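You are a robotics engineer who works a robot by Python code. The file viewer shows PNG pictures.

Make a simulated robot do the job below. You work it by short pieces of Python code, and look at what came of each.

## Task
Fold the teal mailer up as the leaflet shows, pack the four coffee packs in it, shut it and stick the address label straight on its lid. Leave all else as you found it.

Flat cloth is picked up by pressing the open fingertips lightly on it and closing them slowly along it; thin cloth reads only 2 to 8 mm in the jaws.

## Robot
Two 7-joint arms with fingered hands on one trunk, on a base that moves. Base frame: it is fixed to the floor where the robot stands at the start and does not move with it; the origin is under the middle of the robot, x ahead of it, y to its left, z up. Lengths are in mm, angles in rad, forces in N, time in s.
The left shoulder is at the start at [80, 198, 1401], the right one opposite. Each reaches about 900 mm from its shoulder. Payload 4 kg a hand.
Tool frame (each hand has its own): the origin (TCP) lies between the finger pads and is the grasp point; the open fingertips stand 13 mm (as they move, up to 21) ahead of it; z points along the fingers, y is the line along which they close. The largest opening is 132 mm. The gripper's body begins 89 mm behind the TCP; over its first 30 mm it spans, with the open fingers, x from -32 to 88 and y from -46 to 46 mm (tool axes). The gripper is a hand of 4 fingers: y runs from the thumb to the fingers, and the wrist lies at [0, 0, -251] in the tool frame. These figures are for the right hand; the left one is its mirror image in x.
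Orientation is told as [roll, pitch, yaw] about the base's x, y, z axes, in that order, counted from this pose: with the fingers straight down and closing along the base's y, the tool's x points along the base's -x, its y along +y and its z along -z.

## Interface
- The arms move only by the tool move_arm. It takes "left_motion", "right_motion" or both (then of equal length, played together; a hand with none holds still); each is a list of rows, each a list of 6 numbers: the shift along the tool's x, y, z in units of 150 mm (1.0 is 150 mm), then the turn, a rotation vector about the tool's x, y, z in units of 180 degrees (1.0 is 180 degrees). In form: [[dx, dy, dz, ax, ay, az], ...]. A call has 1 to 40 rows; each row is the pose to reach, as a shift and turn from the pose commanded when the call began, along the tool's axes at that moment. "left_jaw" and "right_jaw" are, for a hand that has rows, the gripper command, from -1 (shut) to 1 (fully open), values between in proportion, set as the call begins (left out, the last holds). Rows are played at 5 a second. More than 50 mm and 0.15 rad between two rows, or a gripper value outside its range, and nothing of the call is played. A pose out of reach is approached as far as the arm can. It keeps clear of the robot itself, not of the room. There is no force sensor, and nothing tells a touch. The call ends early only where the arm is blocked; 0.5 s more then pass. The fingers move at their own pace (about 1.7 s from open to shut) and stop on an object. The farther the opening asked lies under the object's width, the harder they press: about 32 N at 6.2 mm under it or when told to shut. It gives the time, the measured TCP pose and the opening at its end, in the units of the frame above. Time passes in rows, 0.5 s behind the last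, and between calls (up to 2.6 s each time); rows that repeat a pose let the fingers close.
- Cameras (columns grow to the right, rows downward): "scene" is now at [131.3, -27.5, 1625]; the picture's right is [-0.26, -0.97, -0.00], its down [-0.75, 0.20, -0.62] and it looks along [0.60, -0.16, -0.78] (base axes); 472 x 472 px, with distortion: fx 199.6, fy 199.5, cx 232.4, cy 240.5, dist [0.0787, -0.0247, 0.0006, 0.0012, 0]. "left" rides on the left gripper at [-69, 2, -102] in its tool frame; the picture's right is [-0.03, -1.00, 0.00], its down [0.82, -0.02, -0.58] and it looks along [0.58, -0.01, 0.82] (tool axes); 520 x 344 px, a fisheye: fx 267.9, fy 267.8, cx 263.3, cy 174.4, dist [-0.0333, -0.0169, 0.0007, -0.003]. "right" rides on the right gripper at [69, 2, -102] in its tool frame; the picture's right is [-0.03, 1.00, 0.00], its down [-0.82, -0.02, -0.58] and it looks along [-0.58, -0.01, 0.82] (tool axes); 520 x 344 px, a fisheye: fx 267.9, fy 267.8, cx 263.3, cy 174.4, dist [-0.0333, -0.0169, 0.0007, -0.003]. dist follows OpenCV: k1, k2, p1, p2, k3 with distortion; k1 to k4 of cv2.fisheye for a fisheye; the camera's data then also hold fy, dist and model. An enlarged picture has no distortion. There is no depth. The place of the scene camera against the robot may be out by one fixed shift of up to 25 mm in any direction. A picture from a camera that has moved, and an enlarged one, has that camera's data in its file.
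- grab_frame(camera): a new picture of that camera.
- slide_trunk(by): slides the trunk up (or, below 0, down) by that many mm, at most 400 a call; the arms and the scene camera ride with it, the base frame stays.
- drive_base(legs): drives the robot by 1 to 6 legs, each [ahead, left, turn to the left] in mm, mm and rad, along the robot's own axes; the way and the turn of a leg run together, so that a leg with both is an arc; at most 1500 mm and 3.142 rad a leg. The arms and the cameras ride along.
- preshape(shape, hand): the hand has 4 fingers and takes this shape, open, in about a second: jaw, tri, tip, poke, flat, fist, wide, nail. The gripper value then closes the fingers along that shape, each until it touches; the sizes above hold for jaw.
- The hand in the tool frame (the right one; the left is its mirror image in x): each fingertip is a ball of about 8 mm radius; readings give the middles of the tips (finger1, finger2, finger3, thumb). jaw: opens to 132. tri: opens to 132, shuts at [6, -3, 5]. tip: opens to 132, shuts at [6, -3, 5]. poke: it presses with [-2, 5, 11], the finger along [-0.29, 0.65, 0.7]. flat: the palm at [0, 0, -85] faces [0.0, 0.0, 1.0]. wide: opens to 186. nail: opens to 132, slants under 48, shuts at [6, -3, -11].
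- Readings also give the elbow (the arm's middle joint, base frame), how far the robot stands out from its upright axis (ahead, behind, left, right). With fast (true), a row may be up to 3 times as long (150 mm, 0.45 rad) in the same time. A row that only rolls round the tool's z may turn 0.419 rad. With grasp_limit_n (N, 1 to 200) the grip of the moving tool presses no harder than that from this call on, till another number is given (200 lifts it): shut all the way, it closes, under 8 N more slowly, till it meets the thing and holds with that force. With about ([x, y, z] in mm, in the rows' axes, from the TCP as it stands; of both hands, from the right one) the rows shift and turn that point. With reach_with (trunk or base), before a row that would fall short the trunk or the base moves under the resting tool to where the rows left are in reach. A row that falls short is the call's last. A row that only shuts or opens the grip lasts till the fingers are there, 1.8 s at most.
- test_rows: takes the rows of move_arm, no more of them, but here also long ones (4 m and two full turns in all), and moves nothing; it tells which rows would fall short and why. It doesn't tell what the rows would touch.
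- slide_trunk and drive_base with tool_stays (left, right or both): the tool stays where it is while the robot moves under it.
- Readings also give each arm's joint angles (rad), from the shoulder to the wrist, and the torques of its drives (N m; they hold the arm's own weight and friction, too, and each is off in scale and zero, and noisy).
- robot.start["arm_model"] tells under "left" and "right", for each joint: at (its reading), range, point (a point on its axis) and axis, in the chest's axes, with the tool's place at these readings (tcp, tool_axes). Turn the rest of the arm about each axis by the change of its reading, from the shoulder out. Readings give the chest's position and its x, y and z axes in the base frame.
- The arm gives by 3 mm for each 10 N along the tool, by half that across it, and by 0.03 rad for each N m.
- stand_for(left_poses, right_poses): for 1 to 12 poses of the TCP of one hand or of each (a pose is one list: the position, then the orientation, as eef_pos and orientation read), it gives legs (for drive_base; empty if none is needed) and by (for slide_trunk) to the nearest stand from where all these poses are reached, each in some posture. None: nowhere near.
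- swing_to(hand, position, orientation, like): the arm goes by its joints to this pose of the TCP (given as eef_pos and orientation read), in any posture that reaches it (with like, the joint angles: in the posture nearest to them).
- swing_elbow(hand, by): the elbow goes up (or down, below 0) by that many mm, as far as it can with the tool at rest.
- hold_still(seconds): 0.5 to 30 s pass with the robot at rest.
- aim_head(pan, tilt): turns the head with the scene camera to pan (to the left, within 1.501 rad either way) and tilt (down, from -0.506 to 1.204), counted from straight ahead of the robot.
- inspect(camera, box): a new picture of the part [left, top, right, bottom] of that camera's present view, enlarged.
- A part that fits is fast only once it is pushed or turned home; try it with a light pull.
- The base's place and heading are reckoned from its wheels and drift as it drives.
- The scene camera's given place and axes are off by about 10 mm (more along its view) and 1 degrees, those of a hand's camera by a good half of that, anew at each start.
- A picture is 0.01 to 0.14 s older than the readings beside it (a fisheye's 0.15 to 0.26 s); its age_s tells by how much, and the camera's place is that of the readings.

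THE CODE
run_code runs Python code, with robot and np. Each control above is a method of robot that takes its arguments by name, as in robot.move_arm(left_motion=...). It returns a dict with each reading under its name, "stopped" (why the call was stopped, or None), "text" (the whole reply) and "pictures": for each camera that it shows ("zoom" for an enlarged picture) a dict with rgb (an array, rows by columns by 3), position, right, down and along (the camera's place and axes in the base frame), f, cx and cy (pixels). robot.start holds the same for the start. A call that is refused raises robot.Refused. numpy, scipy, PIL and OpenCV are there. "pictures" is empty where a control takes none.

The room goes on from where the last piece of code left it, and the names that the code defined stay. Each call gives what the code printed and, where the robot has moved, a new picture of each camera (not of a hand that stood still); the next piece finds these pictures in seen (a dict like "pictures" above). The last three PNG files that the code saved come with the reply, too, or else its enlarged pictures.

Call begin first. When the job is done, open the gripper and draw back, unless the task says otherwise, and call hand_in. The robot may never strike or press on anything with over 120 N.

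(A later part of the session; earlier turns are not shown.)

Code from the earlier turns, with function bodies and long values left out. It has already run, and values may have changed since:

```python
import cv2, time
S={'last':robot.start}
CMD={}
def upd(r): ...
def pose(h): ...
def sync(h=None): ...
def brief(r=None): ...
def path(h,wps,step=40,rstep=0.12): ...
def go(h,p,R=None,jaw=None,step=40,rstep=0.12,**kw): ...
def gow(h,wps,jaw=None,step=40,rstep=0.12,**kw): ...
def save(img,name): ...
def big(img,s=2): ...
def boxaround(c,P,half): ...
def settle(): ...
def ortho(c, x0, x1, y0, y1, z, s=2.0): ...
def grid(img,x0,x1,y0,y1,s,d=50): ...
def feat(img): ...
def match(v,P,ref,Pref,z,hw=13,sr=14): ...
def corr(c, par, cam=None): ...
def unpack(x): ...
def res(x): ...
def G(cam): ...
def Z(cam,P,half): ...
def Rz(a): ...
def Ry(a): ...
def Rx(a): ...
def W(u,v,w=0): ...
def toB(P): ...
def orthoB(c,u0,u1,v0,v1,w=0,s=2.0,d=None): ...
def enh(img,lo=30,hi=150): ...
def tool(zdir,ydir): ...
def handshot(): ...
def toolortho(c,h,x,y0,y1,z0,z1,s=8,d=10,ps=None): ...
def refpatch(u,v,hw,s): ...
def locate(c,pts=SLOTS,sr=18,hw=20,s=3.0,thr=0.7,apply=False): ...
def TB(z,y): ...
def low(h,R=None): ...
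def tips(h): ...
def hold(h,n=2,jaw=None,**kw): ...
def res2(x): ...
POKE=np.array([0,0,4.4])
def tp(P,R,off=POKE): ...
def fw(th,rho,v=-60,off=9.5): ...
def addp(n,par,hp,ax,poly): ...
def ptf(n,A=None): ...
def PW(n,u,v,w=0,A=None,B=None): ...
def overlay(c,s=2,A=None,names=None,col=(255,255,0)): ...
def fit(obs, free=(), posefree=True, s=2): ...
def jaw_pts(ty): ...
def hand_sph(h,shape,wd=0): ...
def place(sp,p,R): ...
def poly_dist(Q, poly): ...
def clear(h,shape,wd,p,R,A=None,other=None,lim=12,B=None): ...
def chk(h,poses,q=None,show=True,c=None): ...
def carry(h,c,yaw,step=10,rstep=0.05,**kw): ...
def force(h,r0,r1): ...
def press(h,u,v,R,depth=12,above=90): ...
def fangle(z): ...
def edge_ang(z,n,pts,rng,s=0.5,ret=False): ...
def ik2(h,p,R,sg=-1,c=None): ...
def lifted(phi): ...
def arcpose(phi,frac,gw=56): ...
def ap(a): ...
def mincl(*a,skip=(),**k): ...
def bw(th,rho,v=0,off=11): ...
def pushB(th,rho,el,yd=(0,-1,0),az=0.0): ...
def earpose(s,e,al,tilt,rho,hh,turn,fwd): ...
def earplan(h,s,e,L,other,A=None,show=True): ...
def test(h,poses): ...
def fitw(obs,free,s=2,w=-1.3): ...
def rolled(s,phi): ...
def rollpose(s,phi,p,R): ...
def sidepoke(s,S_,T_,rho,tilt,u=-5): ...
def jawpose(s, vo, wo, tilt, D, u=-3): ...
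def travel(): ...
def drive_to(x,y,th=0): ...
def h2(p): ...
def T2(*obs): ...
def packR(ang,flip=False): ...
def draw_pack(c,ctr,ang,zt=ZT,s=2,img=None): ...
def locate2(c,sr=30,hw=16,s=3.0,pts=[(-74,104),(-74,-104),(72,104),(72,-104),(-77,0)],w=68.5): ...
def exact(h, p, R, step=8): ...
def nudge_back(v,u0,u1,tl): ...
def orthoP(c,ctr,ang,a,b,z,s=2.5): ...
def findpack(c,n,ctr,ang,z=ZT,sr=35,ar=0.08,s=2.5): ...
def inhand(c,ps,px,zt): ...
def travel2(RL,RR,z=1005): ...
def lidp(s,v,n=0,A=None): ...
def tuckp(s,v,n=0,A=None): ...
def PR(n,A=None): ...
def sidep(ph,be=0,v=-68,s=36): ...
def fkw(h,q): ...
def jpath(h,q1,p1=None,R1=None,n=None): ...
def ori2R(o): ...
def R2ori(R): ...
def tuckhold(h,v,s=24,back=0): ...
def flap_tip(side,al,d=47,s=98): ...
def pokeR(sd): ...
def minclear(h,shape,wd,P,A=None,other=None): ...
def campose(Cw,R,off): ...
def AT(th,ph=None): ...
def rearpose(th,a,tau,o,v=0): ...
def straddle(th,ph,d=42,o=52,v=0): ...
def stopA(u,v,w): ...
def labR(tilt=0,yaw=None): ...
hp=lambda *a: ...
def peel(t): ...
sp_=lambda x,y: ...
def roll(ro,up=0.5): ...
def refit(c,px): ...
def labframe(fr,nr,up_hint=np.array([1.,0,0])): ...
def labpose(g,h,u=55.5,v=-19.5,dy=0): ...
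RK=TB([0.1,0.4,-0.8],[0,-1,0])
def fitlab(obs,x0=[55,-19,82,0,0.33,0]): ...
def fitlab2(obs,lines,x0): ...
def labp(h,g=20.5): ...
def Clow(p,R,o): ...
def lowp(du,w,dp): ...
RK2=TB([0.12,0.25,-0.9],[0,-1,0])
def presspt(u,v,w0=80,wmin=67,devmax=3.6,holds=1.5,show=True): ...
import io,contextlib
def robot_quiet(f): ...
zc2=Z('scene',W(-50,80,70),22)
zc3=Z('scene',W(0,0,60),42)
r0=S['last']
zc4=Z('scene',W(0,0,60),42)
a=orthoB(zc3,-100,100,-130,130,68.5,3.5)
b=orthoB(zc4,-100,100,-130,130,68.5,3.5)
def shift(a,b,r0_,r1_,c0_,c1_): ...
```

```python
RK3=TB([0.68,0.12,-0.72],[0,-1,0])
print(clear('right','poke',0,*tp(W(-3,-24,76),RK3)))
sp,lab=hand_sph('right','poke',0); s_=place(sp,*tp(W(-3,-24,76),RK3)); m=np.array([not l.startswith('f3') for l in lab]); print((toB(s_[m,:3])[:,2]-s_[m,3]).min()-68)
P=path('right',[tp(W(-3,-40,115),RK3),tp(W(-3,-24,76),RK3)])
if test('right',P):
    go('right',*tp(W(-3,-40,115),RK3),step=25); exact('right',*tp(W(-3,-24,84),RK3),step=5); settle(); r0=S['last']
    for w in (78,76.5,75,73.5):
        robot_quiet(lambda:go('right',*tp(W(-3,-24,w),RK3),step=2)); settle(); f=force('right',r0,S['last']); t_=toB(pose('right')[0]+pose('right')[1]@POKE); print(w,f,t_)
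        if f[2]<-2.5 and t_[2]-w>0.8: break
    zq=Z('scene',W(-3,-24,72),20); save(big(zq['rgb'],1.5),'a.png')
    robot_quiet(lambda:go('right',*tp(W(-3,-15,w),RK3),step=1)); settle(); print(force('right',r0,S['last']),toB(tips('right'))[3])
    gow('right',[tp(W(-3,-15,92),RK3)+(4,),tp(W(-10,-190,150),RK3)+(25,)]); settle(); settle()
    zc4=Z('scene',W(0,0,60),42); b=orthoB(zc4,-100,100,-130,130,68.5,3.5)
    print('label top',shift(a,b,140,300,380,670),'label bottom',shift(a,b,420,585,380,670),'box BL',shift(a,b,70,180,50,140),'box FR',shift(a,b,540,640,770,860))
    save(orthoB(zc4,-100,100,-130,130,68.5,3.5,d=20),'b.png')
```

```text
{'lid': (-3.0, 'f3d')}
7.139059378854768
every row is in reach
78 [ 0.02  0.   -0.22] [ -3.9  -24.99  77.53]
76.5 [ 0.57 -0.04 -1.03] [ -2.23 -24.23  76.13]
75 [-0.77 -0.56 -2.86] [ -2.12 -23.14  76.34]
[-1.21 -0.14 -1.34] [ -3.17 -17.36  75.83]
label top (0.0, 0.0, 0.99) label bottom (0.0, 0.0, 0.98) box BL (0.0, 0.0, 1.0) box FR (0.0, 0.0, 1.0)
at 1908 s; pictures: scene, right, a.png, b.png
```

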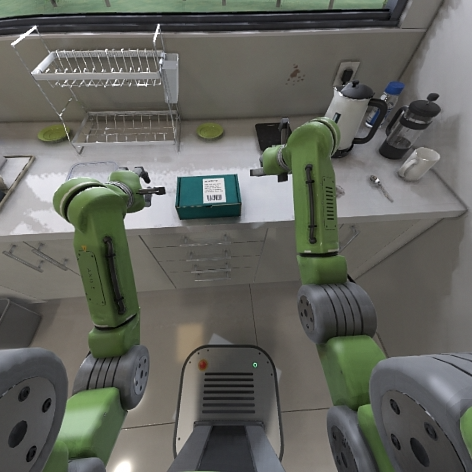

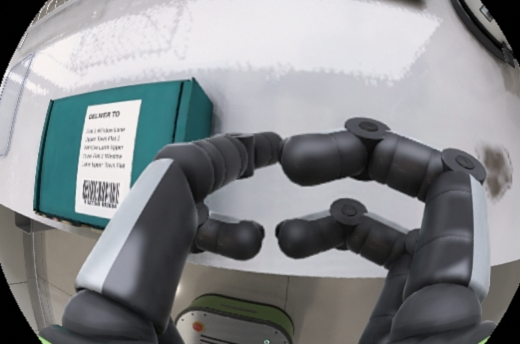

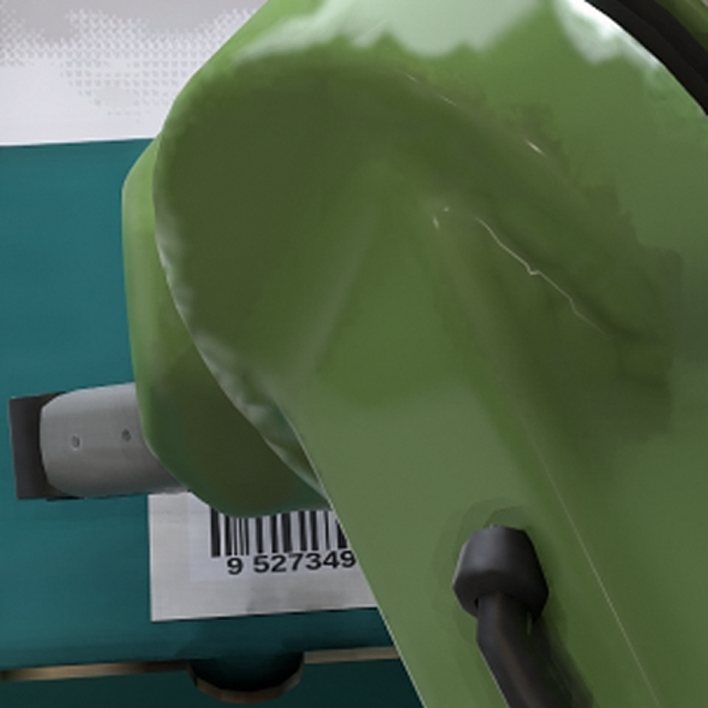

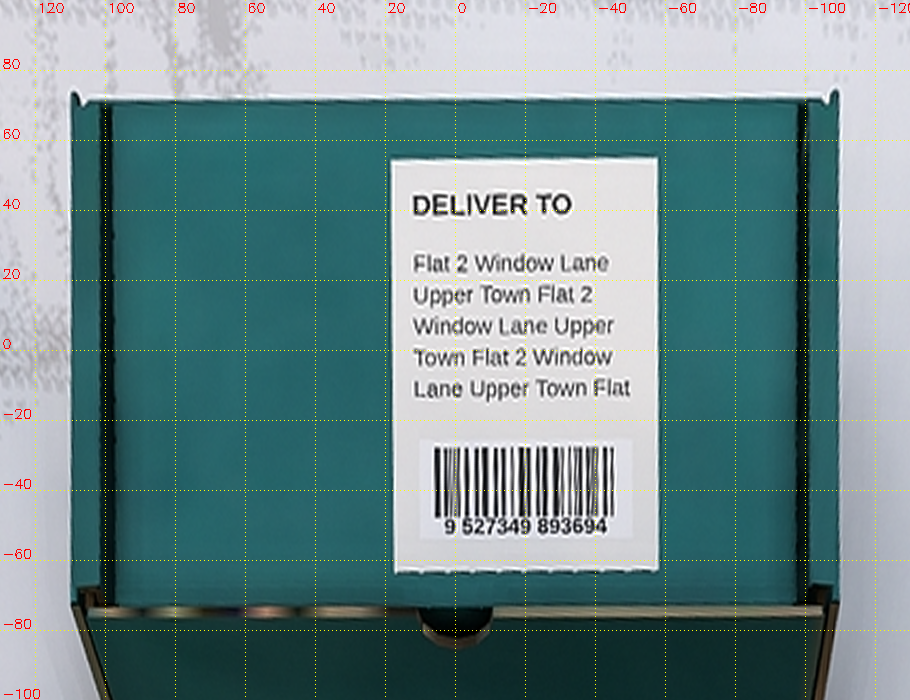

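```python
x,y,_=S['last']['robot x, y, heading']
go('right',CMD['right'][0]+[-30,-100,30],step=25)
drive_to(-60,y)
upd(robot.preshape(shape='jaw',hand='right')); sync(); hold('right',5,jaw=1,grasp_limit_n=200); hold('left',8,jaw=1,grasp_limit_n=200)
upd(robot.slide_trunk(by=120)); sync()
drive_to(-60,-200); upd(robot.hold_still(seconds=20)); brief()
c=G('scene'); save(big(c['rgb'],2),'a.png')
z1_=Z('scene',np.array([740,300,900.]),60); z2_=Z('scene',W(0,0,50),40)
save(big(z1_['rgb'],2),'b.png'); save(big(z2_['rgb'],2),'c.png')
```

```text
[-57.8, -616.1, 0.007]
[-54.1, -202.2, 0.001]
t 1944.0 stopped None
  left [500.6, 42.3, 1139.3] [0.974, 0.012, -1.455] w 131.2 jaw q [0.073, -0.597, 1.23, 1.756, 0.475, -1.696, 0.536] elb [58.4, -4.4, 1081.3]
  right [566.5, -420.2, 1156.1] [-0.116, 0.759, -3.052] w 131.8 jaw q [0.173, -0.332, 1.681, 0.897, 0.88, -1.85, 1.946] elb [137.6, -417.2, 1176.2]
at 1944 s; pictures: scene, right, left, a.png, b.png, c.png
```

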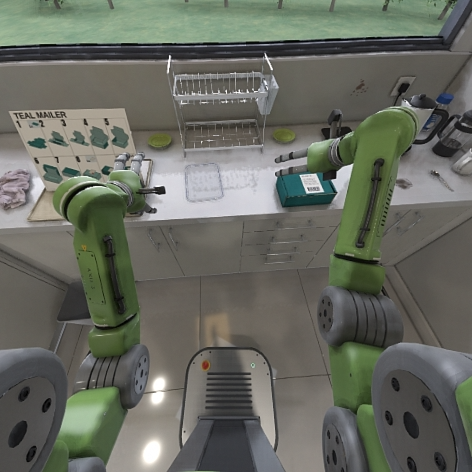

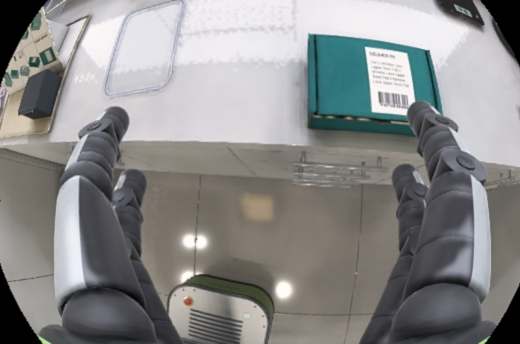

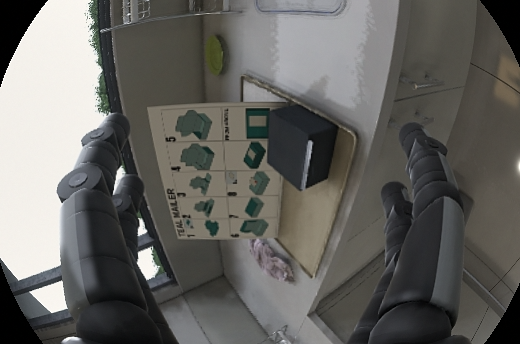

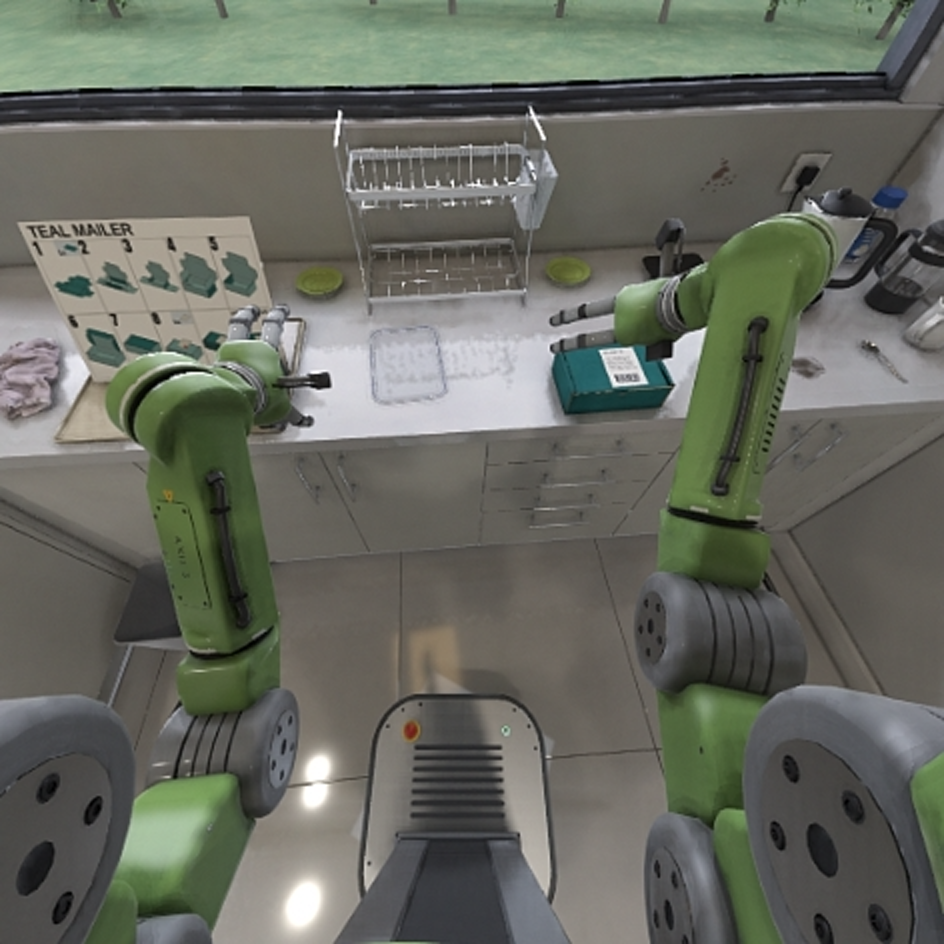

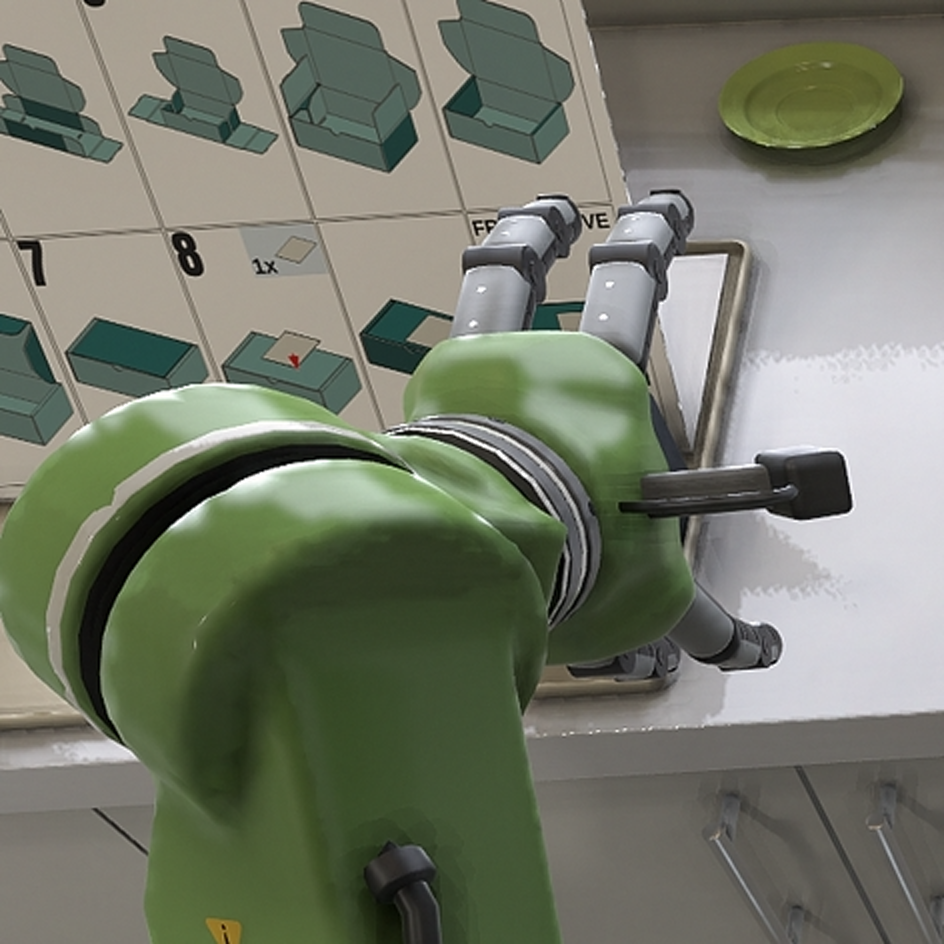

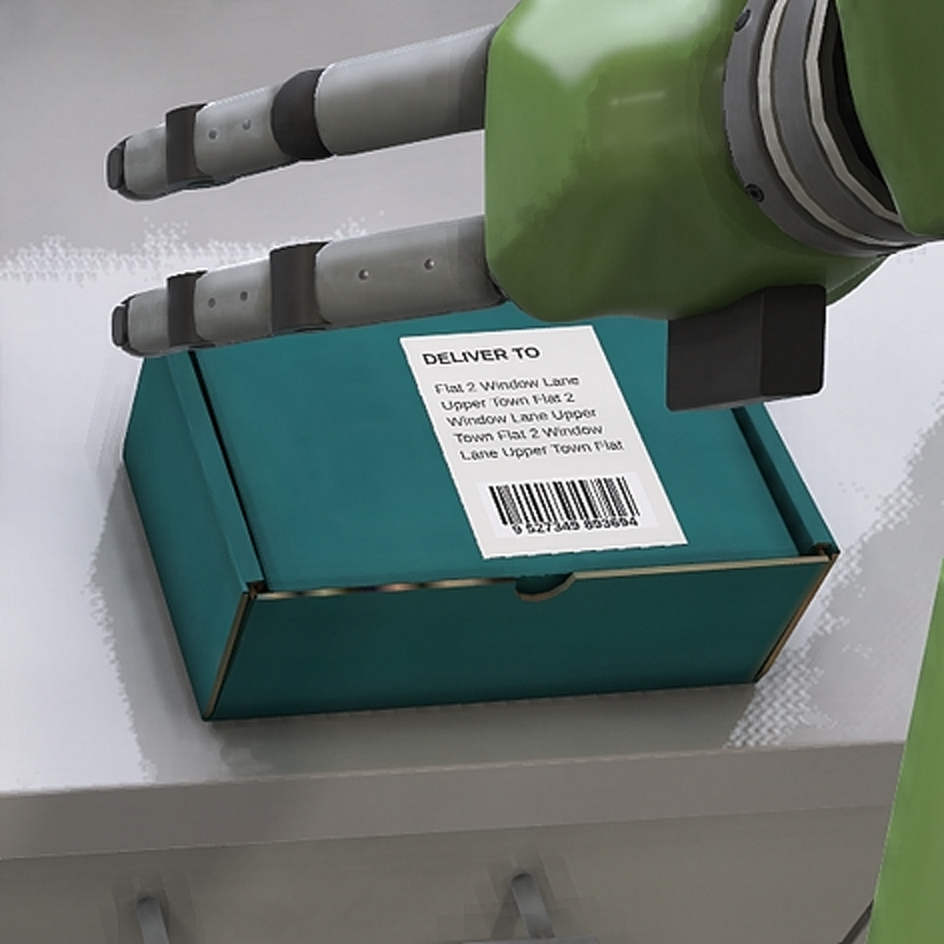

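Request:
hand_in()

```text
Handed in.
```

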